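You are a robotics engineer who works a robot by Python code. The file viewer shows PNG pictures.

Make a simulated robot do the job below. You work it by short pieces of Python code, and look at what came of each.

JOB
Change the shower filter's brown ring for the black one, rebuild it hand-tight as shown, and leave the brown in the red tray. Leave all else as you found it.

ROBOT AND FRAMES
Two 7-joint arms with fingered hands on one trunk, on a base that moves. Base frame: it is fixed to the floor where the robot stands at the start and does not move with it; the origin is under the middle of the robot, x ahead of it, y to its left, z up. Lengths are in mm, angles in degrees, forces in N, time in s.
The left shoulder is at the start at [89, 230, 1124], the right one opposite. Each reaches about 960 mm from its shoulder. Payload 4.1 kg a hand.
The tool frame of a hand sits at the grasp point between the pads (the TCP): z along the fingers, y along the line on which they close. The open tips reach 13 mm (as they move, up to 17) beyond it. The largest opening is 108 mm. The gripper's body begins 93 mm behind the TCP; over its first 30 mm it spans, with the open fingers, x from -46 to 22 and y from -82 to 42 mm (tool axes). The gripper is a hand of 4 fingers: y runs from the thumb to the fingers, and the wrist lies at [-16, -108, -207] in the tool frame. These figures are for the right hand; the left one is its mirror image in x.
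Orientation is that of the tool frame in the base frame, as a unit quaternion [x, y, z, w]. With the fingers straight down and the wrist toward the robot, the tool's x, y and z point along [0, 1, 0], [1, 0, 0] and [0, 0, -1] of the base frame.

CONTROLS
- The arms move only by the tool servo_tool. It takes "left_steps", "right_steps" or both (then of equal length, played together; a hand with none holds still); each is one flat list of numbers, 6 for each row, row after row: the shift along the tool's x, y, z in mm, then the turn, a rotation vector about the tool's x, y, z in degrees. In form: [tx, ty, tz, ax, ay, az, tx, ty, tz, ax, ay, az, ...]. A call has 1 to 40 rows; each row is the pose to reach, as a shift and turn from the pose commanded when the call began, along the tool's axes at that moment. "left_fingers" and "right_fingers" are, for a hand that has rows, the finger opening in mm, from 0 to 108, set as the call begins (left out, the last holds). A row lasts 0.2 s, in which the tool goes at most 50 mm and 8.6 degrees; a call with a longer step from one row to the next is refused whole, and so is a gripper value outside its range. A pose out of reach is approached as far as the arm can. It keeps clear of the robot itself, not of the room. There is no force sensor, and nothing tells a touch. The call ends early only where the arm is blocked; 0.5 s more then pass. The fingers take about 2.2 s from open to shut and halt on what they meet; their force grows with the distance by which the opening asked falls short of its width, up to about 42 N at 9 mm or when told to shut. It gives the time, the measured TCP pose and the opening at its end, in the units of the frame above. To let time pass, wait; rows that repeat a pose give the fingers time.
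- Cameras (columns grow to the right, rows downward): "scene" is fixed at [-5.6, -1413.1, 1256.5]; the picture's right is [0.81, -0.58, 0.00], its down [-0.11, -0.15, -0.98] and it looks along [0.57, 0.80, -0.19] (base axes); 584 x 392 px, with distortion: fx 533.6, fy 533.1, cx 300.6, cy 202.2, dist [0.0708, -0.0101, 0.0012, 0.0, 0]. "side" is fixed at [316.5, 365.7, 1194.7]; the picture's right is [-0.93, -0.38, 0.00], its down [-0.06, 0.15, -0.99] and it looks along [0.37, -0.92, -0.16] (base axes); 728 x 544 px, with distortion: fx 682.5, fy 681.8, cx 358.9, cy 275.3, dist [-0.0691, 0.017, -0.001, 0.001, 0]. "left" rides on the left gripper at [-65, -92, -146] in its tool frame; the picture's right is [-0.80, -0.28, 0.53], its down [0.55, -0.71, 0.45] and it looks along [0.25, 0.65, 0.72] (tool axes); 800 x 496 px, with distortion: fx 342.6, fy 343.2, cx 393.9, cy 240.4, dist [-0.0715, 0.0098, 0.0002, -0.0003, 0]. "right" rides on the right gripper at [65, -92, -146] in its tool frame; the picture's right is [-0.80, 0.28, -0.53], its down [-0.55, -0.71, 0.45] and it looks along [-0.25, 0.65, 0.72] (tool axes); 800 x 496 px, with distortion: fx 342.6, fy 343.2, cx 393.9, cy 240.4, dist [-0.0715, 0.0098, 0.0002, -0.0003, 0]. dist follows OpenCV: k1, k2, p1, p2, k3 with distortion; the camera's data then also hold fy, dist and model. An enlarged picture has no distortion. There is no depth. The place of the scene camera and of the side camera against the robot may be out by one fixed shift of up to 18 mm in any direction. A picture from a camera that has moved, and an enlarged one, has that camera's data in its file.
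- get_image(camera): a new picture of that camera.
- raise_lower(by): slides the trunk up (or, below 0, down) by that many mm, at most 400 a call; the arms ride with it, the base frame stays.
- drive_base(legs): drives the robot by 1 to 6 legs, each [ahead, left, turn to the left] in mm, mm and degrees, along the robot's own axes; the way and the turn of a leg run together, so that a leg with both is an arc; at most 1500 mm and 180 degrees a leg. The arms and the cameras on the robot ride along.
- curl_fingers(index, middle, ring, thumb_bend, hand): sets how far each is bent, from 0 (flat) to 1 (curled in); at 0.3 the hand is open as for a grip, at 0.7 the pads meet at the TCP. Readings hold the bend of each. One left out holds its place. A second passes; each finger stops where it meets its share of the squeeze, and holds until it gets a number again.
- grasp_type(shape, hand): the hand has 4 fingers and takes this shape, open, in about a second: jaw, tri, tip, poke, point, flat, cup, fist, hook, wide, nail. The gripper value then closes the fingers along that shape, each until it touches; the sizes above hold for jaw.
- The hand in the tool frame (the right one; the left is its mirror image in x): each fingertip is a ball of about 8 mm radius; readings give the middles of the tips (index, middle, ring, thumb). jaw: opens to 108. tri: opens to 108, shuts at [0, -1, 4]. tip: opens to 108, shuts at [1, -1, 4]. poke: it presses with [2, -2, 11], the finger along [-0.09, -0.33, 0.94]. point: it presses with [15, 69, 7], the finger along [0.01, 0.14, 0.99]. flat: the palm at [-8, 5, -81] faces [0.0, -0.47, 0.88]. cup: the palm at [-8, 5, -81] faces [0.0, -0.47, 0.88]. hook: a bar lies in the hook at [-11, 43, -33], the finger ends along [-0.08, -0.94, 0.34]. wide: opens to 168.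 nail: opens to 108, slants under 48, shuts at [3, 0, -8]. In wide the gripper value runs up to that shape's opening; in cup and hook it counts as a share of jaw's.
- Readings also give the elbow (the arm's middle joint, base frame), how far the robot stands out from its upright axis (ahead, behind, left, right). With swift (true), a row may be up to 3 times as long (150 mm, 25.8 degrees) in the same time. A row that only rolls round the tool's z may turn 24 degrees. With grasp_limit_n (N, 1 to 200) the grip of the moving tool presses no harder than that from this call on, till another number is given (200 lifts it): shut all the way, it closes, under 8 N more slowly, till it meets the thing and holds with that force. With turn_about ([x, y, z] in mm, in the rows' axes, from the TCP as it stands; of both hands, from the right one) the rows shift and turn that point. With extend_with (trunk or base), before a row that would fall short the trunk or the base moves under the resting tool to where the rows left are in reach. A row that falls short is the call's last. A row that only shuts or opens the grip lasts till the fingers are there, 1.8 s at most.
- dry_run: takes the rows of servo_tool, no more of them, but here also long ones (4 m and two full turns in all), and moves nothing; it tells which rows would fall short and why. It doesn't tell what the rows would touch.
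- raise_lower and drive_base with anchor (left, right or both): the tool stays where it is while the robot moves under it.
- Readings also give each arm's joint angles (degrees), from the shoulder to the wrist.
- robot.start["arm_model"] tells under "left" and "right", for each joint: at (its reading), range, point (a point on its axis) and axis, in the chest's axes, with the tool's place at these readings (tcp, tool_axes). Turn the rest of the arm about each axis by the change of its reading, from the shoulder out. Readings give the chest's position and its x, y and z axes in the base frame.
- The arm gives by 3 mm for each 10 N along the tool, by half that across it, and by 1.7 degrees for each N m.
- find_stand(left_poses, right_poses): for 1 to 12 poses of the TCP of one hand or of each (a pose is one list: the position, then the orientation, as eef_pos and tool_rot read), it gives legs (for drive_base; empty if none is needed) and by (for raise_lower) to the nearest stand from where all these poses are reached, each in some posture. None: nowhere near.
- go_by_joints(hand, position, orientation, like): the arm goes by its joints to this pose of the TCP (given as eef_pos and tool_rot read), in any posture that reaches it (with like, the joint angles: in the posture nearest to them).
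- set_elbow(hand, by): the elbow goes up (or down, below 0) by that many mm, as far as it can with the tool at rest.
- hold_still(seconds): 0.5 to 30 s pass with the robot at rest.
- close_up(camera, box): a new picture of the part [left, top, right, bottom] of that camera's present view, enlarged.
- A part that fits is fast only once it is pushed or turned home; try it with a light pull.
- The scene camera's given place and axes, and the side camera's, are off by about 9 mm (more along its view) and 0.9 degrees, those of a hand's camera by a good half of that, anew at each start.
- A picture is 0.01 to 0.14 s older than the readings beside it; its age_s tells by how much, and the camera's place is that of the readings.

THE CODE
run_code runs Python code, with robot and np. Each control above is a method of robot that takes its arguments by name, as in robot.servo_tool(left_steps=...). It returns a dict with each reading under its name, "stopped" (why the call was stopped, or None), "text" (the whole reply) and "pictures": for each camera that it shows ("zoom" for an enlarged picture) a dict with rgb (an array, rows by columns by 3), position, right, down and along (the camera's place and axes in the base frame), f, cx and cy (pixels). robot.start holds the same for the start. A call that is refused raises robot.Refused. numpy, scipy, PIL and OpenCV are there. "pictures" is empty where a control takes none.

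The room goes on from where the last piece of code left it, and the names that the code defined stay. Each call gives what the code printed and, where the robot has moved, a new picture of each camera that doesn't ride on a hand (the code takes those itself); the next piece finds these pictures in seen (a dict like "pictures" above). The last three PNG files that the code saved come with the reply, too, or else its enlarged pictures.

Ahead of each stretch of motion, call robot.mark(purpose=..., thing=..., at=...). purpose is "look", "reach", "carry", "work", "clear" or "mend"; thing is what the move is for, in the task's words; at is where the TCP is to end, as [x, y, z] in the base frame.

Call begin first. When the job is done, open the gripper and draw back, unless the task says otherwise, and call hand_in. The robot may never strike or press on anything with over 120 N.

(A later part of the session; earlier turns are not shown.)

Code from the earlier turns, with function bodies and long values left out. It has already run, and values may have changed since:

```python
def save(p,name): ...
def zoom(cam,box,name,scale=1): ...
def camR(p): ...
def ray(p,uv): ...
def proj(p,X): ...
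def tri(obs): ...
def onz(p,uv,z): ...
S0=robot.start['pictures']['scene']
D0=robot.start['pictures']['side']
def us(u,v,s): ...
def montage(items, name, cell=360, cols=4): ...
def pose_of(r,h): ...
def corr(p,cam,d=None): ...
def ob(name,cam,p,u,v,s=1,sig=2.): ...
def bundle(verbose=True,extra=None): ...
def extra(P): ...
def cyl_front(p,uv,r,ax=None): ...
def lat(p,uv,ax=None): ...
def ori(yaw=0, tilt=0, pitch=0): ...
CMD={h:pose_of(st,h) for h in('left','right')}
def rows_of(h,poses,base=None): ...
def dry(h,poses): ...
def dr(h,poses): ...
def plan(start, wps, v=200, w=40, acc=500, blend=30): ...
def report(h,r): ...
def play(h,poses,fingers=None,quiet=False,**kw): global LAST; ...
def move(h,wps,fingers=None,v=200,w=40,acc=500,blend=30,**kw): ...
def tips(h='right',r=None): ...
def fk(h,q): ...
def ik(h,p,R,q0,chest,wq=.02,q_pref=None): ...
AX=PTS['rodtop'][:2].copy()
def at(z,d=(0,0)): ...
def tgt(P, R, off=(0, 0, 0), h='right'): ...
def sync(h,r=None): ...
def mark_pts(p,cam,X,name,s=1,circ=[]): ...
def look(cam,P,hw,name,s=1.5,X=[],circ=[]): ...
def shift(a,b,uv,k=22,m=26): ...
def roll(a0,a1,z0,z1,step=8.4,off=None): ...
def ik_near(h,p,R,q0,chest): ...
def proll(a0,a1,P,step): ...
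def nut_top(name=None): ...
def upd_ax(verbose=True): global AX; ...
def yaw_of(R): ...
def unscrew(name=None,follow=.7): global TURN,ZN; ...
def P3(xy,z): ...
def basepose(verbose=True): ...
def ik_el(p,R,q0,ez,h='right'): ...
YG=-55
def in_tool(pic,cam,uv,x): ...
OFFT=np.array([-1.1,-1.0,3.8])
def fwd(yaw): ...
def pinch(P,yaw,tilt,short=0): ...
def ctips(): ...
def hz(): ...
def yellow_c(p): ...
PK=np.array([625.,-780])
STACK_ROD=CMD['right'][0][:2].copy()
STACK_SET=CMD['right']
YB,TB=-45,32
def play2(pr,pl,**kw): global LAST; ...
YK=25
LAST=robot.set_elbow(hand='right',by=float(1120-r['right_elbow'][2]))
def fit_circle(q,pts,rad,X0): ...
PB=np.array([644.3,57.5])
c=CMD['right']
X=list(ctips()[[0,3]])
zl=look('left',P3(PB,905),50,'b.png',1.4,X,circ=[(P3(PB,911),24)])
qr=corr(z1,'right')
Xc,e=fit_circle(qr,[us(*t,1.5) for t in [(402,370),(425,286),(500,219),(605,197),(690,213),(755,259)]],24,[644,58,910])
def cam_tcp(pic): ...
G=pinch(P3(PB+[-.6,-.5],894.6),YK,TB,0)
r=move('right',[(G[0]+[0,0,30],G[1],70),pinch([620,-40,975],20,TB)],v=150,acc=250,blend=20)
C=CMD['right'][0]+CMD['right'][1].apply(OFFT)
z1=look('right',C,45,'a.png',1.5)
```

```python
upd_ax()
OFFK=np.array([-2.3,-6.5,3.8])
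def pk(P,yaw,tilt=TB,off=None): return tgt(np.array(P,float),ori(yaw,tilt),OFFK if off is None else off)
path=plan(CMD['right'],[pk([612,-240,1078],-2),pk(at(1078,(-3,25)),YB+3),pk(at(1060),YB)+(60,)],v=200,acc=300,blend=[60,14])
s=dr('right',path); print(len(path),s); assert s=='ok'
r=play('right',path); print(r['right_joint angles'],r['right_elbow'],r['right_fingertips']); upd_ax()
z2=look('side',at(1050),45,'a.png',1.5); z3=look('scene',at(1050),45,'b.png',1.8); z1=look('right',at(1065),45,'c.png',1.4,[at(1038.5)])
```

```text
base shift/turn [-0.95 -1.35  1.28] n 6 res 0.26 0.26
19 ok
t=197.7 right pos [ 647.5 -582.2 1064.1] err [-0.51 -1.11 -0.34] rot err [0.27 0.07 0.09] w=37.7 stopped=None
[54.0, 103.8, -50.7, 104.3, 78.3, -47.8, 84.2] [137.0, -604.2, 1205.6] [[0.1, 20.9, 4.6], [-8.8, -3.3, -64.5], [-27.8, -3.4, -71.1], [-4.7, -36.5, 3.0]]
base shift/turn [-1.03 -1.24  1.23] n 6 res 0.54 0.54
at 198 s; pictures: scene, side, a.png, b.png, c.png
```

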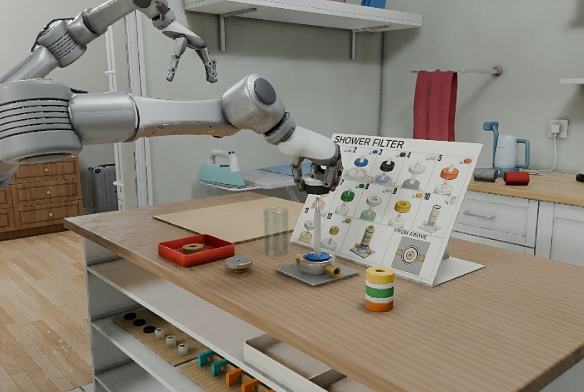

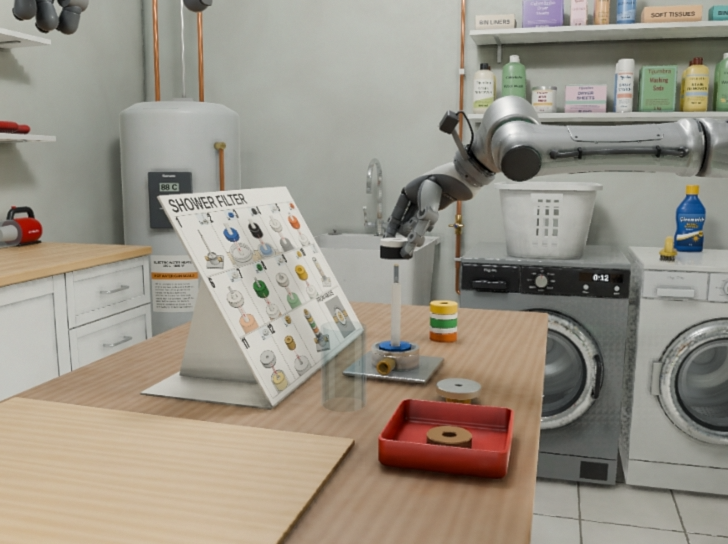

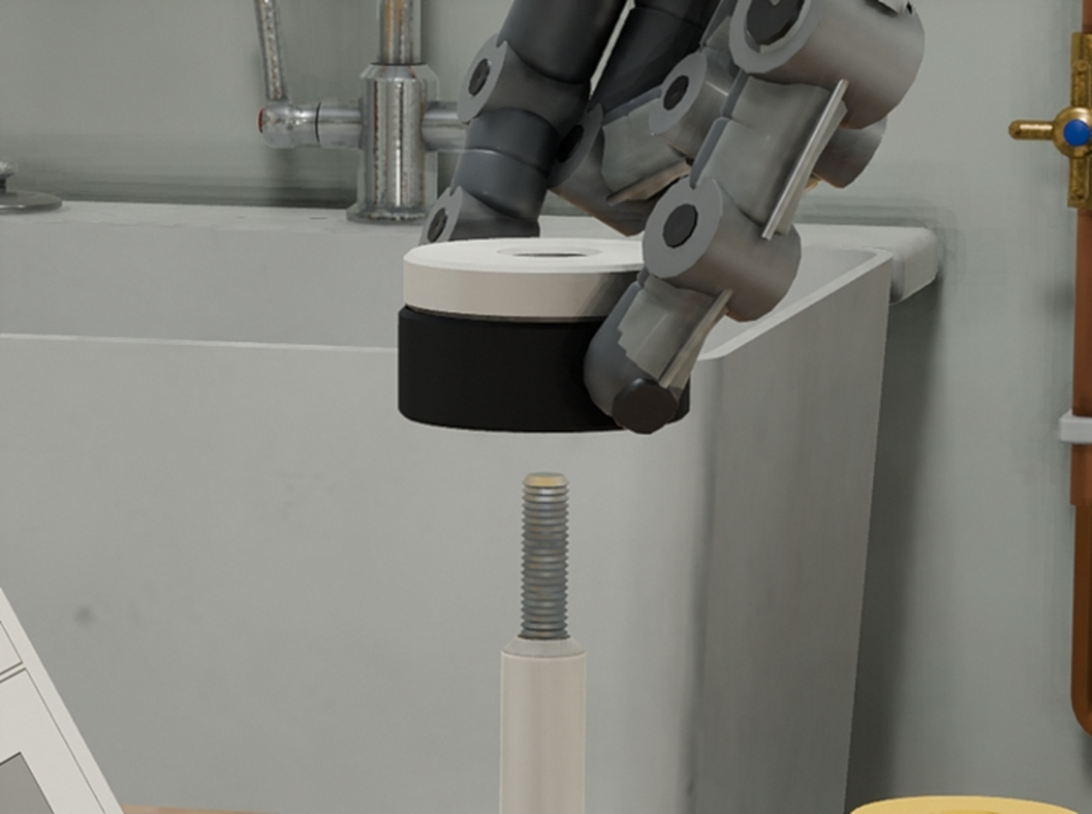

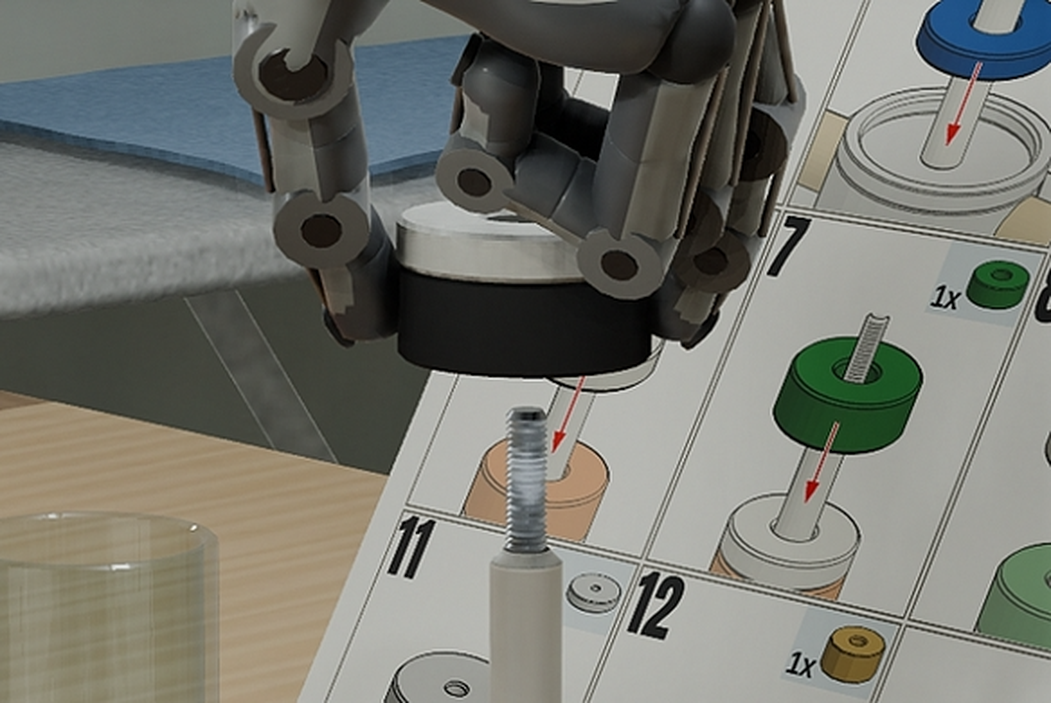

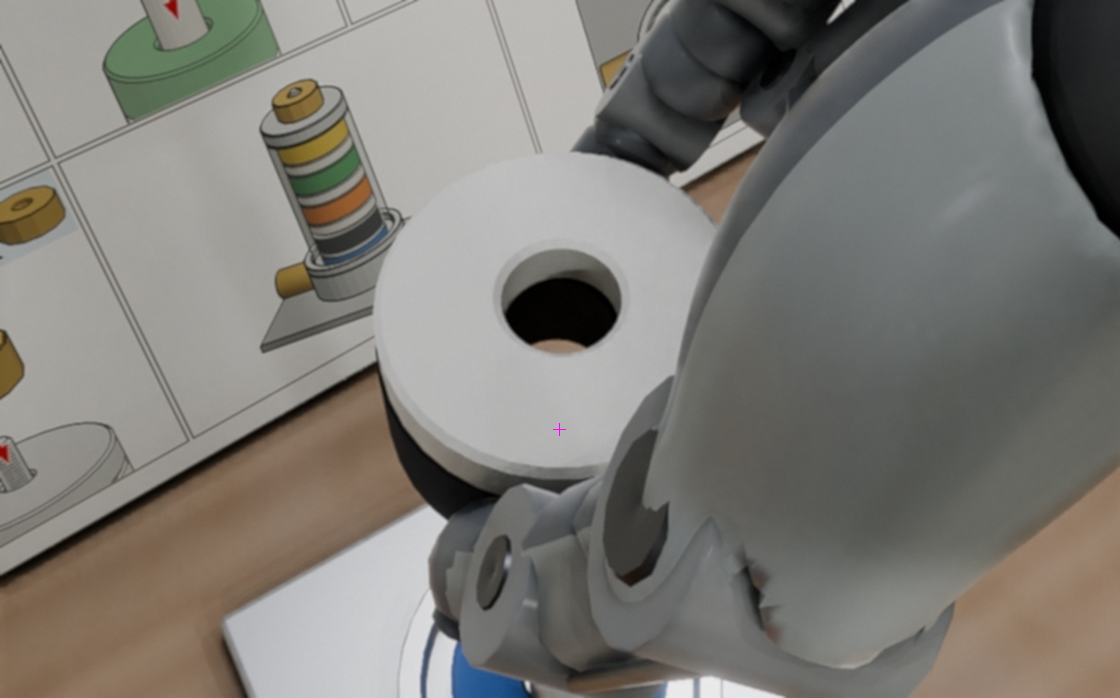

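```python
LAST=robot.set_elbow(hand='right',by=-110); report('right',LAST); print(LAST['right_joint angles'],LAST['right_elbow'])
def lat_dir(cam):
    q=corr(S0 if cam=='scene' else D0,cam); d=AX-q['position'][:2]; d/=np.linalg.norm(d); return np.array([d[1],-d[0]])
def solve_off(side_mm,scene_mm): return np.linalg.solve(np.array([lat_dir('side'),lat_dir('scene')]),[side_mm,scene_mm])
print(lat_dir('side'),lat_dir('scene'),solve_off(-.3,-.6))
dd=-solve_off(-.2,-.5)
path=plan(CMD['right'],[pk(at(1050,dd),YB)+(40,),pk(at(1024,dd),YB)+(50,),pk(at(1000,dd),YB)+(30,)],acc=200,blend=3)
s=dr('right',path); print(len(path),s); assert s=='ok'
r=play('right',path); basepose()
z2=look('side',at(1000),45,'a.png',1.5); z3=look('scene',at(1000),45,'b.png',1.8)
```

```text
t=199.3 right pos [ 647.3 -581.7 1063.8] err [-0.71 -0.61 -0.64] rot err [ 0.17  0.18 -0.18] w=38.3 stopped=None
[25.0, 88.3, -5.8, 102.5, 69.6, -66.4, 78.4] [161.4, -612.3, 1107.7]
[-0.94 -0.33] [ 0.79 -0.61] [-0.02  0.96]
9 ok
t=201.6 right pos [ 648.3 -582.5 1005.4] err [ 0.3  -0.76  0.96] rot err [ 0.15  0.14 -0.03] w=39.4 stopped=None
base shift/turn [-0.96 -1.27  1.22] n 6 res 0.38 0.38
at 202 s; pictures: scene, side, a.png, b.png
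```

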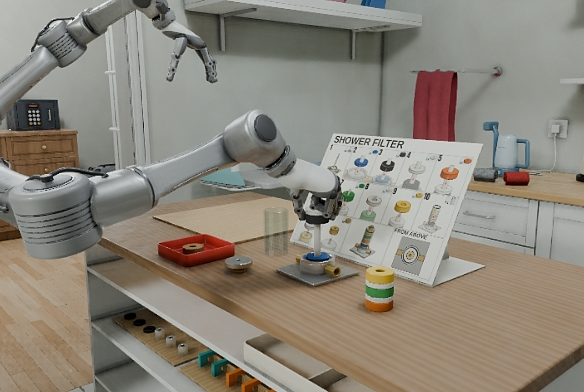

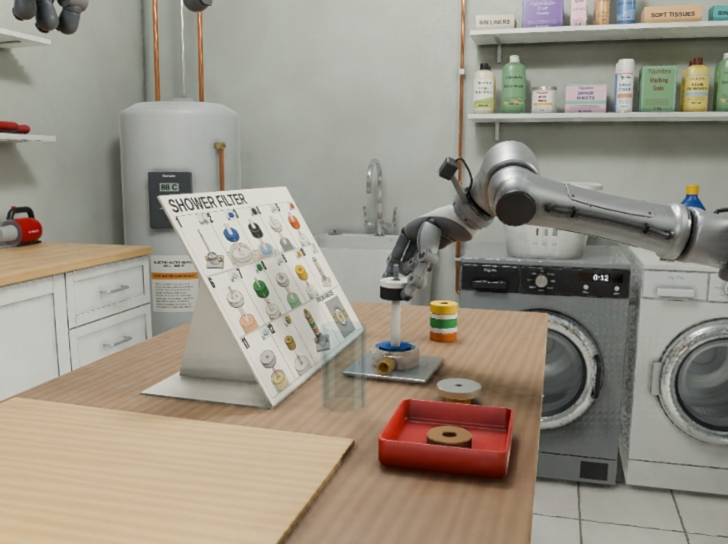

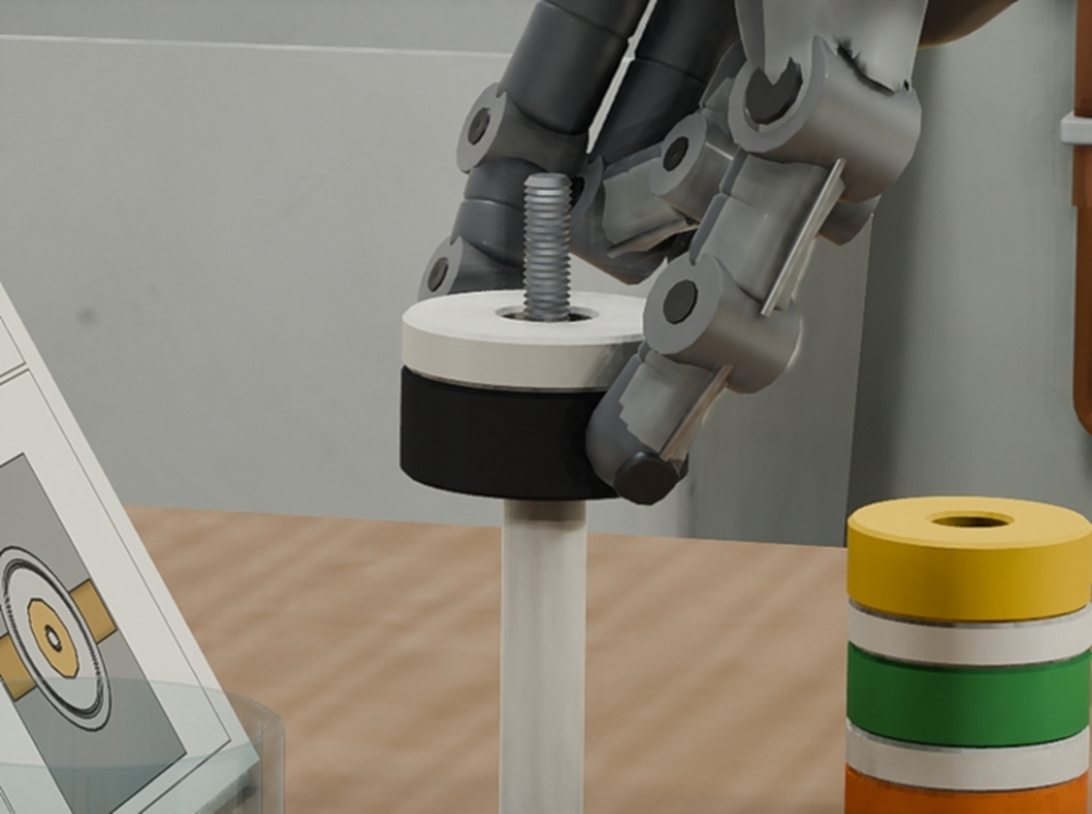

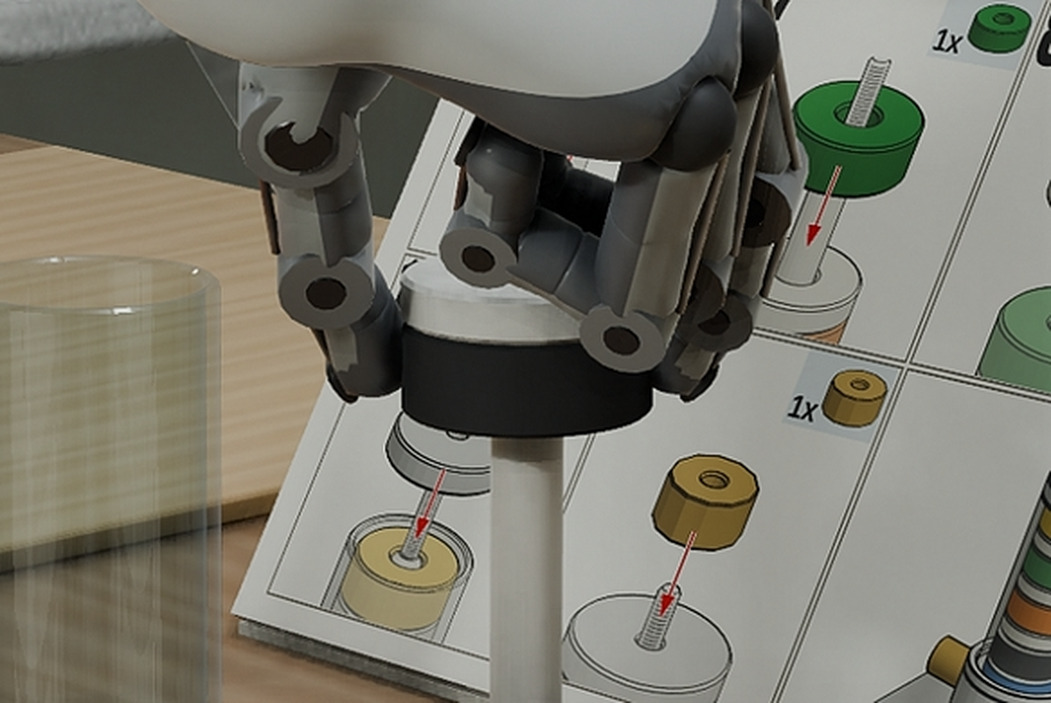

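```python
r=move('right',[pk(at(938,dd*.6),YB)+(70,),pk(at(927.3,dd*.6),YB)+(20,)],acc=250,blend=3); basepose(); print(r['right_elbow'])
z2=look('side',at(930),45,'a.png',1.5,circ=[(at(917.4),24),(at(943.7),24)]); z3=look('scene',at(930),45,'b.png',1.8)
```

```text
t=203.7 right pos [ 648.  -581.9  934.6] err [ 0.02 -0.46  2.86] rot err [ 0.15  0.14 -0.03] w=38.0 stopped=None
base shift/turn [-0.93 -1.31  1.17] n 6 res 0.53 0.53
[144.9, -611.2, 1037.3]
at 204 s; pictures: scene, side, a.png, b.png
```

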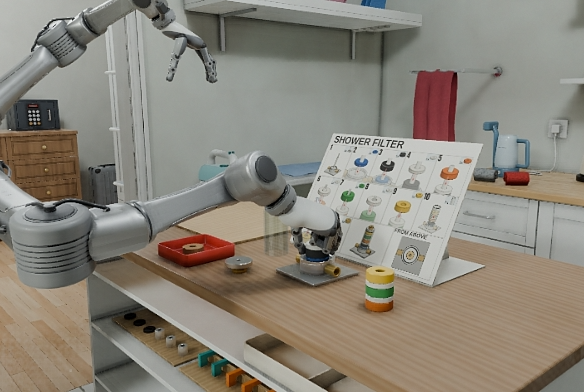

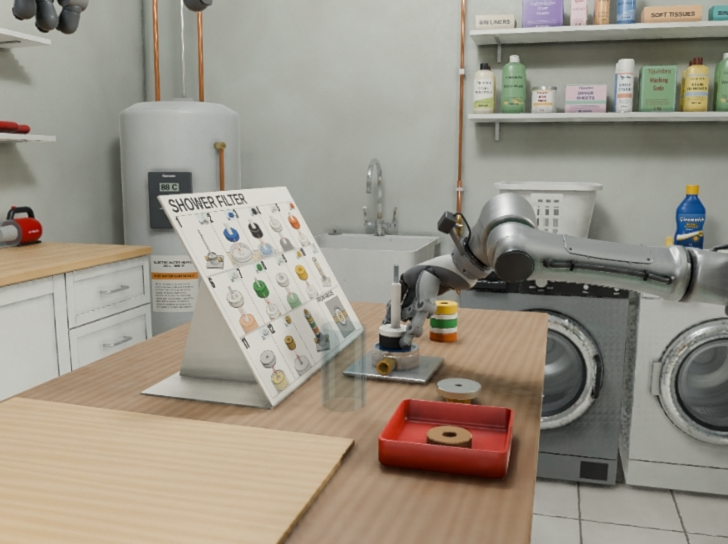

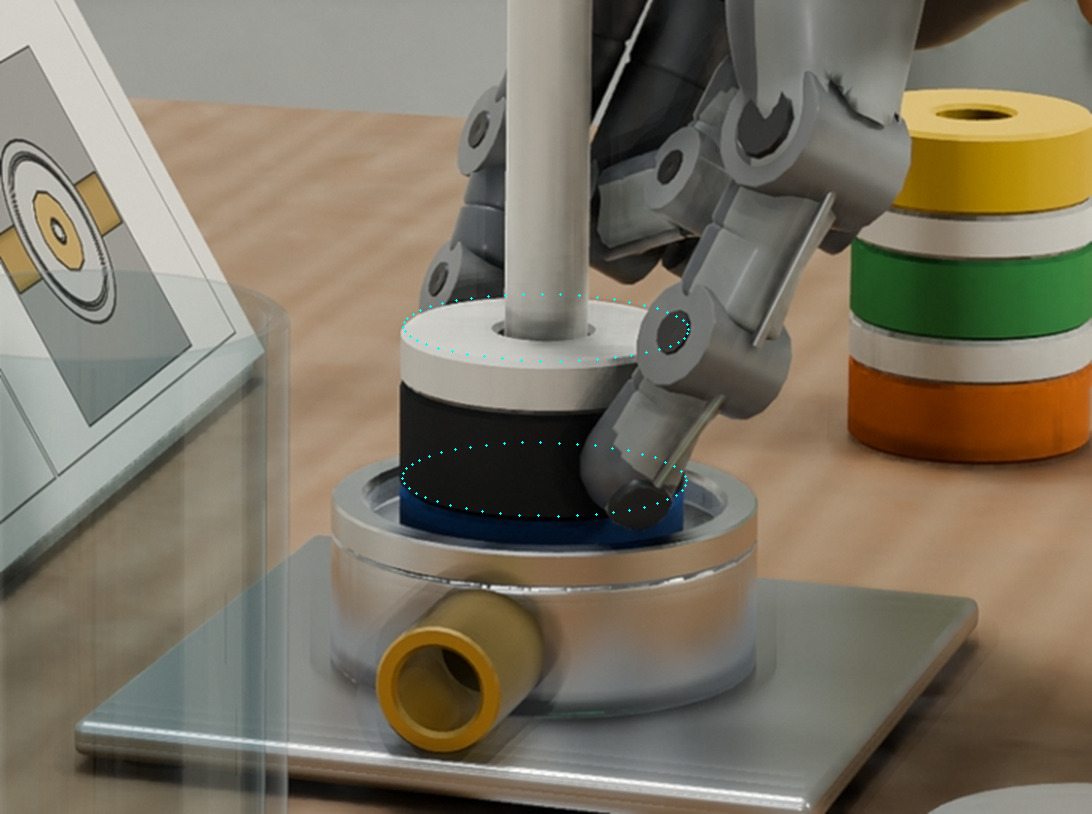

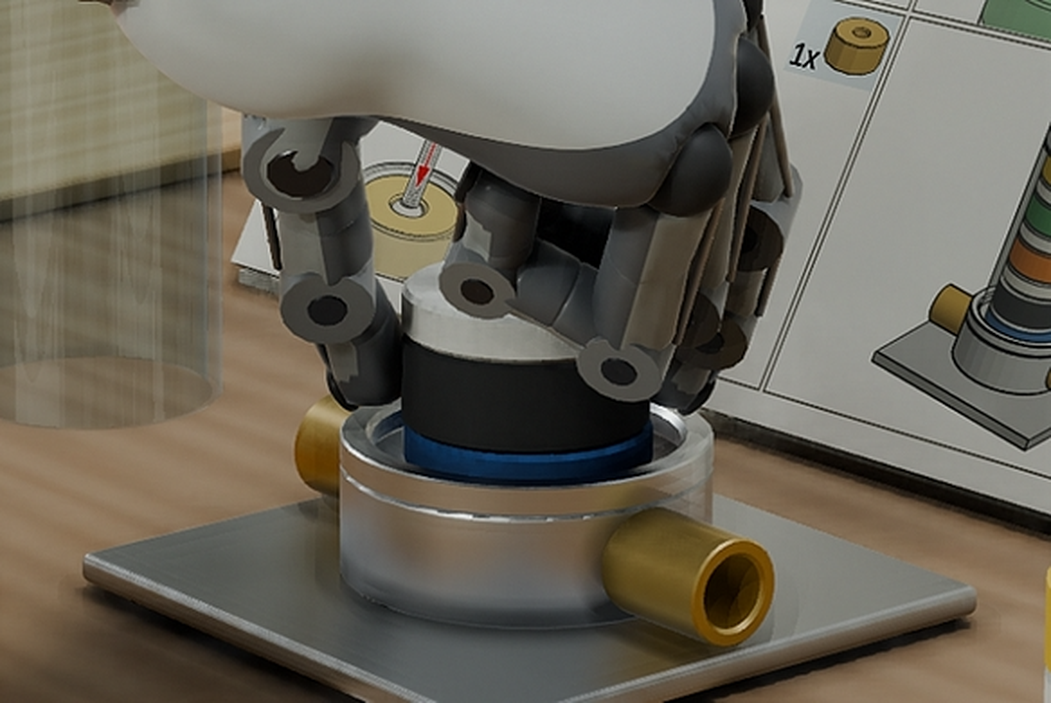

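```python
robot.mark(purpose='clear',thing='black ring',at=[600,-622,985])
c=CMD['right']
play('right',[(c[0]+[0,0,1],c[1])]*2,fingers=68,quiet=True)
robot.mark(purpose='reach',thing='upper rings (orange and those on it)',at=[622,-783,893])
G=(STACK_SET[0]+[0,0,1.2],STACK_SET[1])
path=plan(CMD['right'],[(c[0]-fwd(YB)*20+[0,0,18],c[1],100),(c[0]-fwd(YB)*68+[0,0,60],c[1]),(G[0]-fwd(YG)*70+[0,0,95],G[1]),(G[0]-fwd(YG)*50+[0,0,28],G[1],120),(G[0]-fwd(YG)*10+[0,0,4],G[1],80),G+(40,)],blend=[10,35,28,20,5],v=180,acc=400)
s=dr('right',path); print(len(path),s); assert s=='ok'
r=play('right',path); print(r['right_joint angles'],r['right_elbow'],r['right_fingertips'])
X=list(ctips()[[0,3]]); print(np.array(X)); upd_ax()
z2=look('side',P3(PK,910),60,'a.png',1.5,X); z1=look('right',P3(PK,910),60,'c.png',1.4,X,circ=[(P3(PK,945.8),24)])
```

```text
17 ok
t=212.9 right pos [ 622.5 -784.4  895.8] err [ 0.05 -1.39  1.99] rot err [0.   0.11 0.25] w=72.3 stopped=None
[7.4, 71.1, 10.8, 72.4, 79.2, -41.4, 50.1] [130.8, -600.6, 979.8] [[0.2, 42.0, 4.2], [-9.8, -4.1, -51.1], [-26.9, -7.9, -59.8], [-5.0, -41.3, 2.8]]
[[ 649.35 -815.44  891.38]
 [ 598.04 -749.68  888.14]]
base shift/turn [-0.91 -1.4   1.24] n 3 res 0.3 0.3
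at 213 s; pictures: scene, side, a.png, c.png
```

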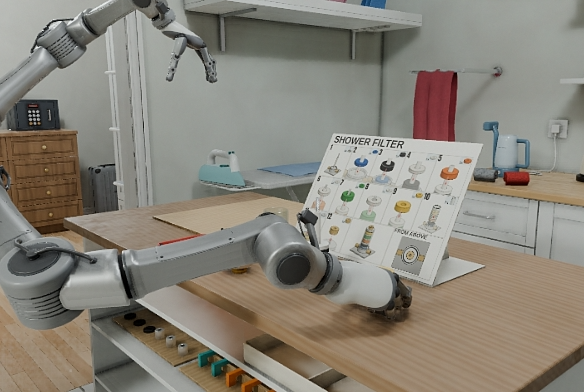

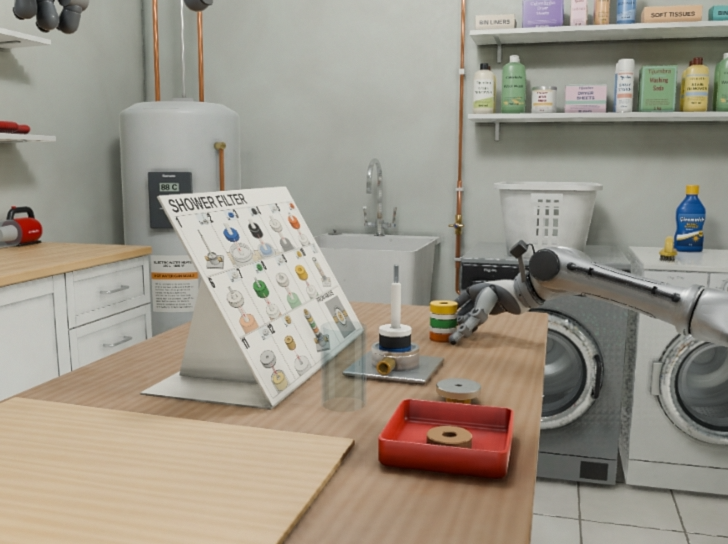

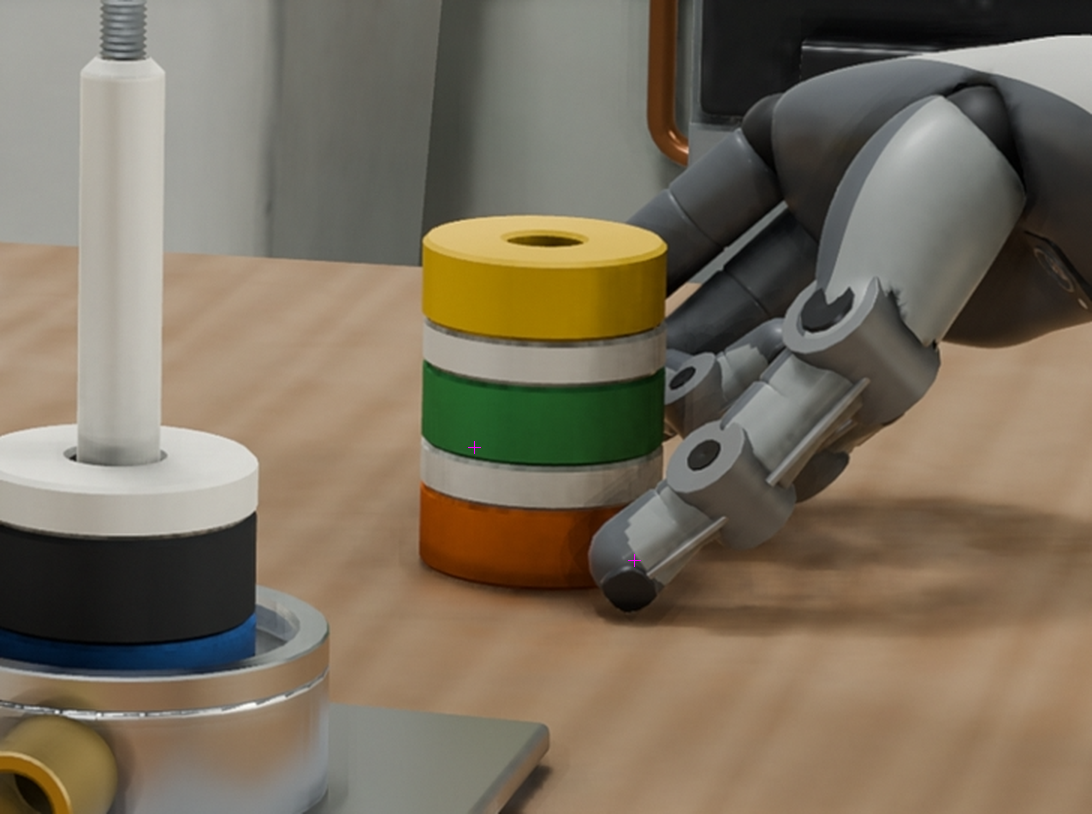

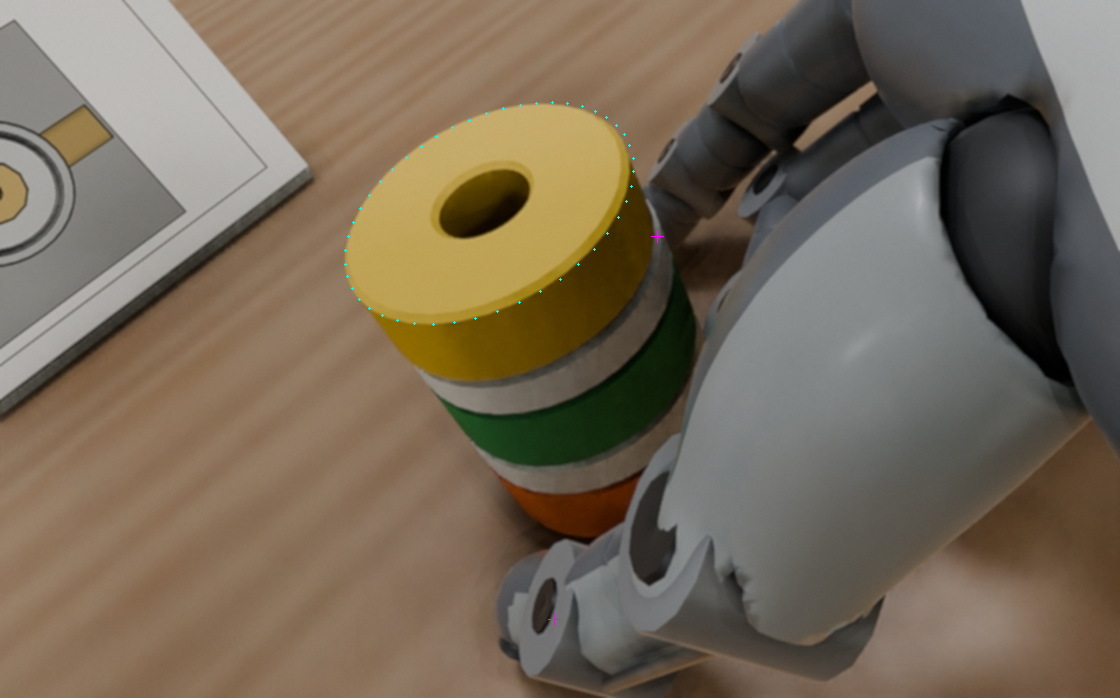

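```python
G=(CMD['right'][0]+[0,0,-1.2],CMD['right'][1])
r=play('right',[G]*6,fingers=20,grasp_limit_n=16); print(r['right_fingertips'])
robot.mark(purpose='carry',thing='upper rings (orange and those on it)',at=[641,-579,957])
r=move('right',[(G[0]+[0,0,40],G[1])],v=60,acc=120); print(r['right_fingertips']); print(yellow_c(hz()))
z2=look('side',P3(PK,950),60,'a.png',1.5); z1=look('right',P3(PK,950),60,'c.png',1.4)
```

```text
t=214.6 right pos [ 623.3 -782.   894.3] err [0.85 1.01 1.69] rot err [0.15 0.15 0.2 ] w=40.9 stopped=None
[[0.0, 24.2, 4.5], [-10.0, -4.0, -58.6], [-27.6, -6.9, -67.0], [-3.3, -33.3, 3.8]]
t=216.3 right pos [ 622.5 -783.1  931.8] err [ 0.05 -0.09 -0.81] rot err [-0.14  0.22  0.18] w=39.3 stopped=None
[[0.8, 23.8, 3.9], [-8.6, -1.4, -64.7], [-27.2, -3.8, -70.3], [-3.0, -32.2, 2.7]]
(array([302.19, 317.5 ]), array([  128,   147,   340,   297, 51867], dtype=int32))
at 216 s; pictures: scene, side, a.png, c.png
```

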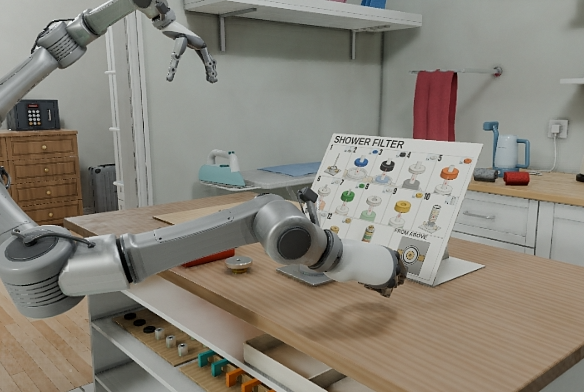

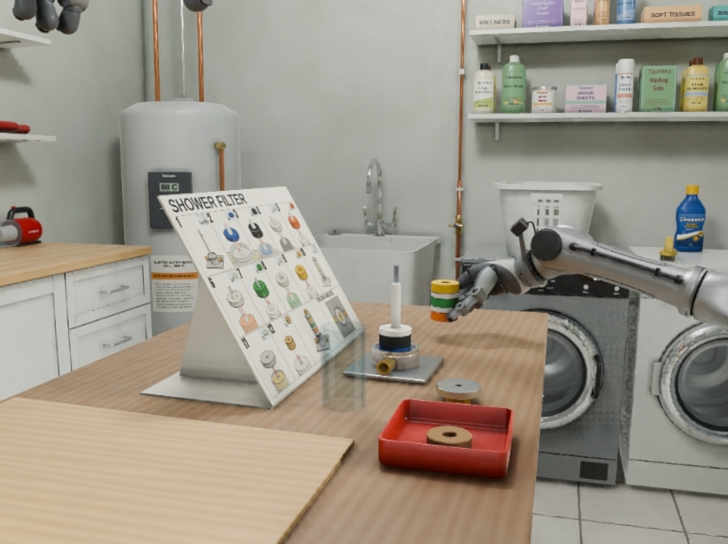

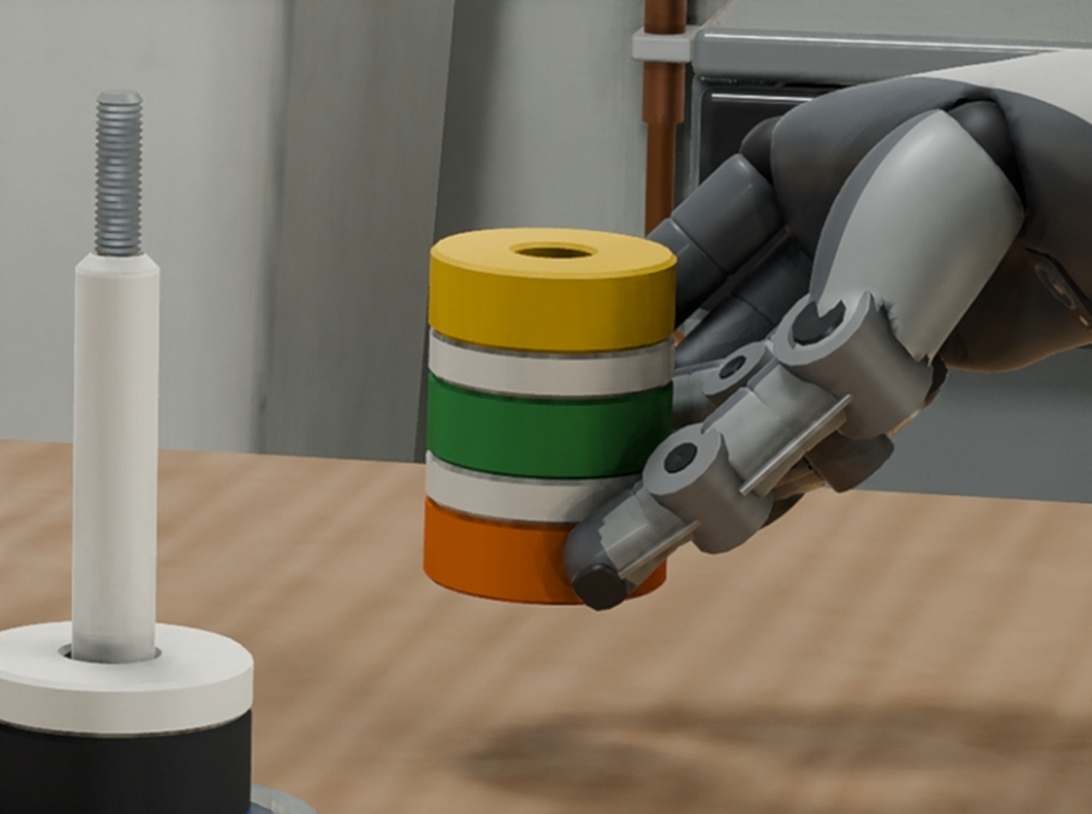

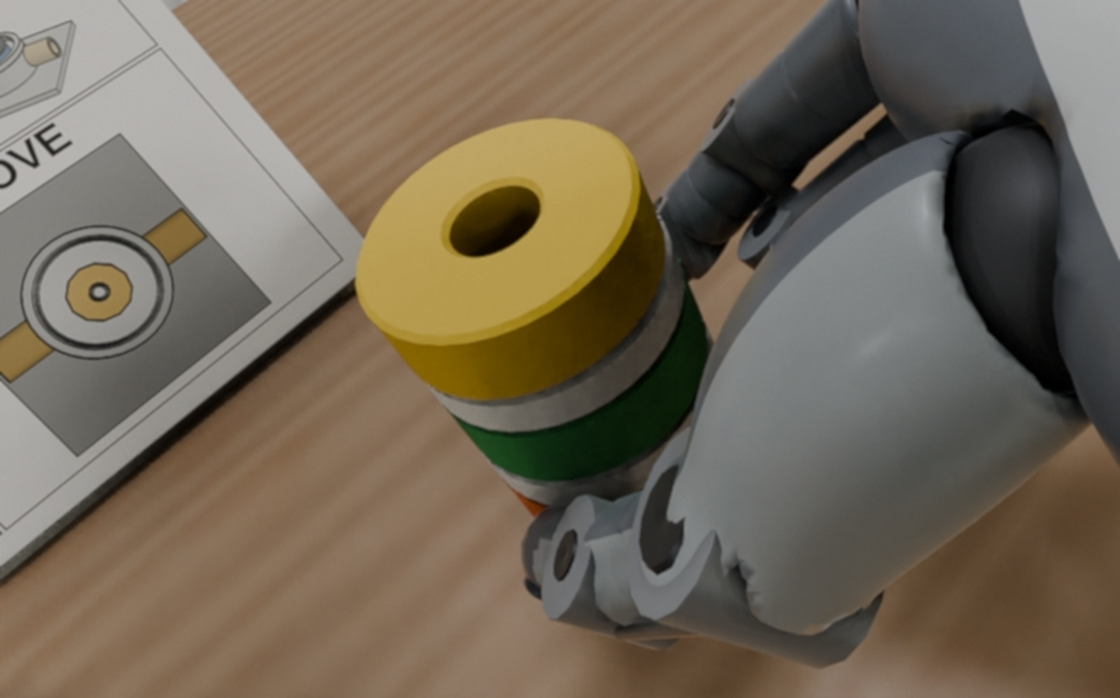

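```python
Rs=ori(YG,52); zoff=G[0][2]-889.4
def sp(z,d=(0,0)): return (np.array([STACK_ROD[0]+d[0],STACK_ROD[1]+d[1],z+3.2]),Rs)
path=plan(CMD['right'],[(np.array([G[0][0],G[0][1],1020]),Rs,130),(np.array([G[0][0]+8,G[0][1]+80,1080]),Rs,130),sp(1074,(-1,-12))+(130,),sp(1061)+(50,)],blend=[35,35,9],acc=200)
s=dr('right',path); print(len(path),s); assert s=='ok'
r=play('right',path); print(r['right_joint angles'],r['right_elbow'],r['right_fingertips']); upd_ax(); print(yellow_c(hz()))
z2=look('side',at(1065),60,'a.png',1.5); z3=look('scene',at(1050),45,'b.png',1.8); z1=look('right',at(1075),70,'c.png',1.4,circ=[(at(1116.5),24),(at(1050),24),(at(943.3),24)])
```

```text
16 ok
t=219.9 right pos [ 641.4 -581.3 1064.8] err [ 0.2  -1.98  0.6 ] rot err [ 0.21 -0.04 -0.08] w=39.3 stopped=None
[5.9, 81.2, 10.9, 110.3, 55.6, -55.8, 99.8] [120.1, -617.5, 1047.3] [[0.8, 23.8, 3.9], [-8.6, -1.4, -64.7], [-27.2, -3.8, -70.3], [-3.0, -32.2, 2.7]]
base shift/turn [-1.01 -1.27  1.2 ] n 6 res 0.53 0.53
(array([318.6 , 349.18]), array([  129,   156,   355,   288, 36653], dtype=int32))
at 220 s; pictures: scene, side, a.png, b.png, c.png
```

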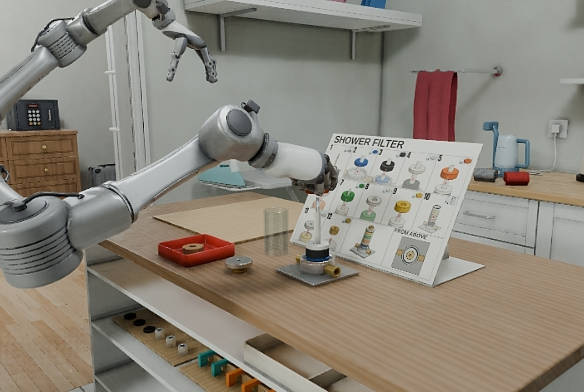

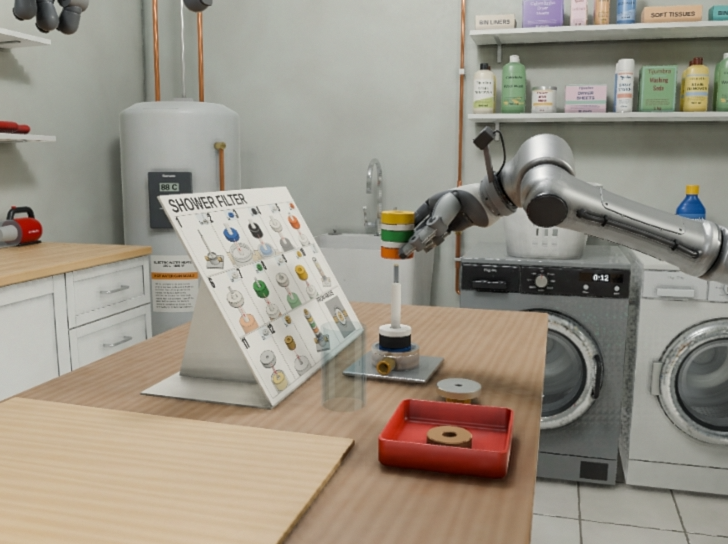

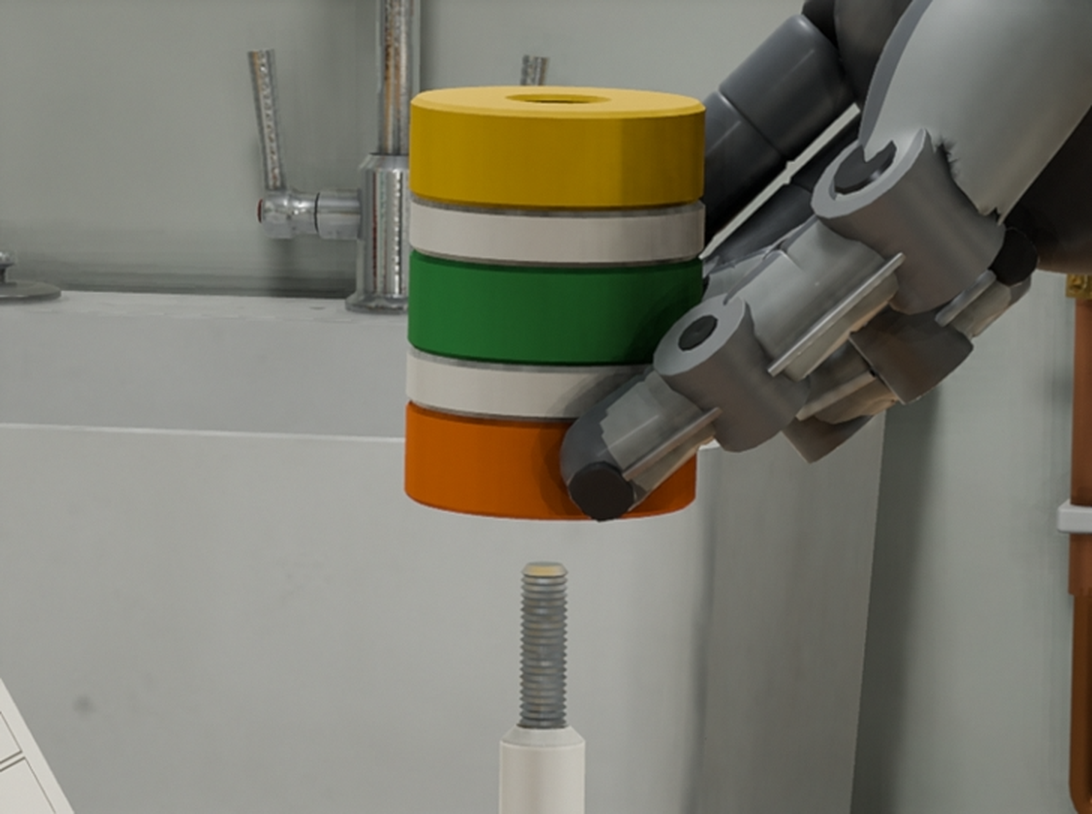

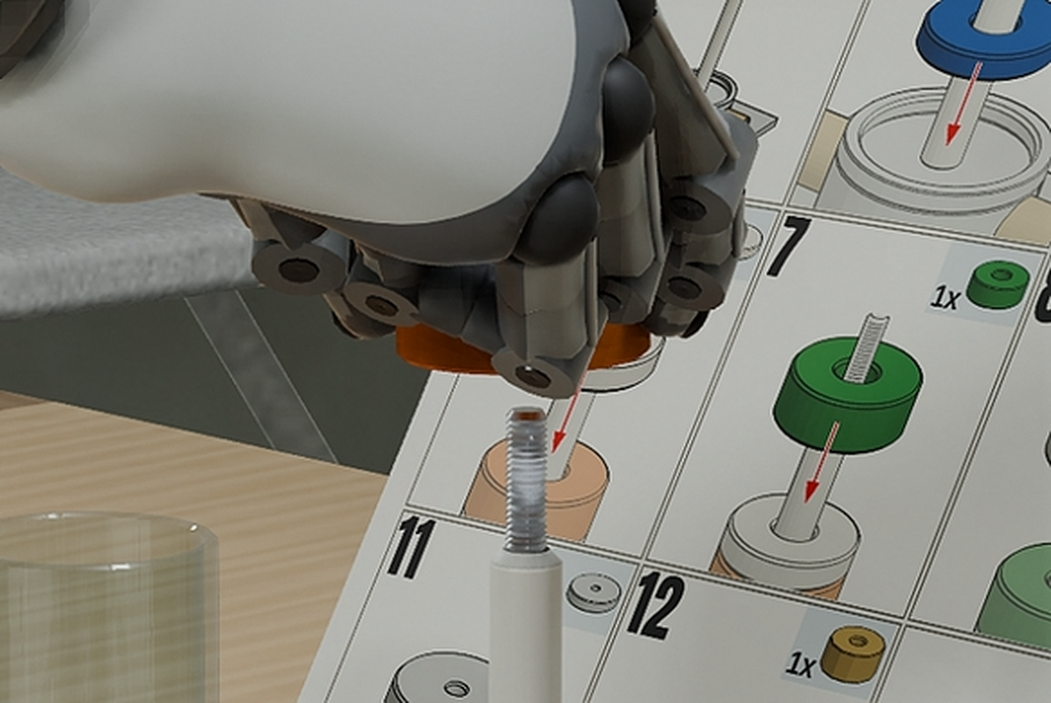

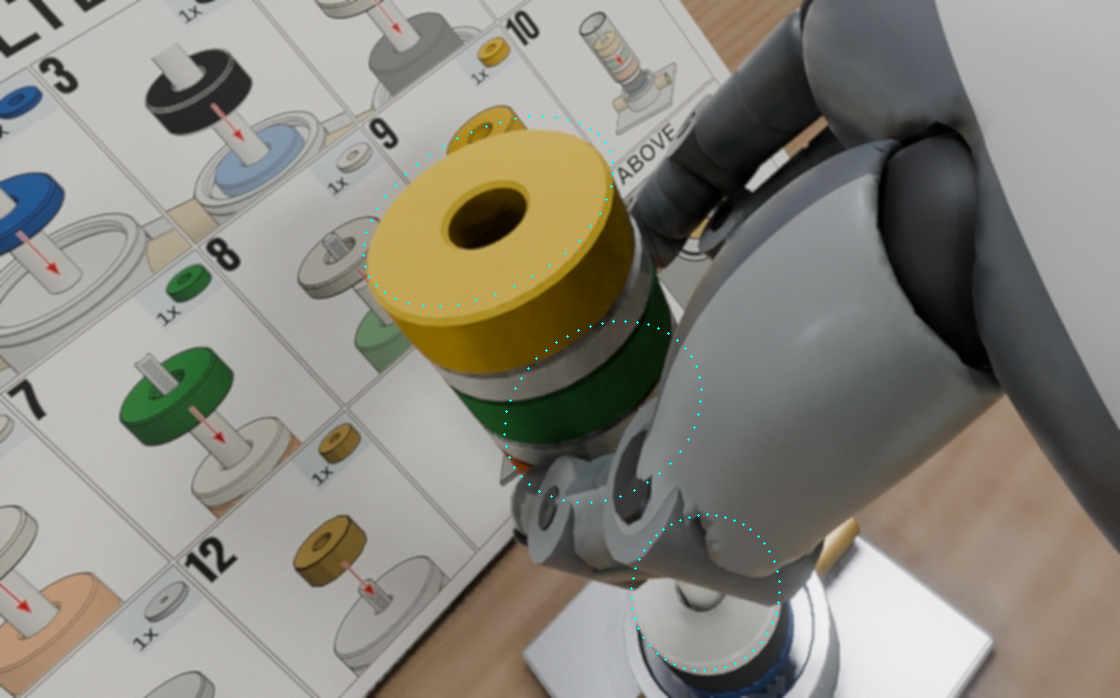

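```python
dd=-solve_off(1.0,-1.0); print(dd)
r=move('right',[sp(1053,dd)+(30,),sp(1025,dd)+(45,),sp(978,dd)+(35,)],acc=150,blend=3); basepose()
z2=look('side',at(990),60,'a.png',1.5); z1=look('right',at(1000),70,'c.png',1.4)
```

```text
[ 1.12 -0.18]
t=223.0 right pos [ 642.5 -579.7  981. ] err [ 0.18 -0.2  -0.2 ] rot err [ 0.21 -0.04 -0.08] w=38.0 stopped=None
base shift/turn [-0.95 -1.34  1.21] n 6 res 0.39 0.39
at 223 s; pictures: scene, side, a.png, c.png
```

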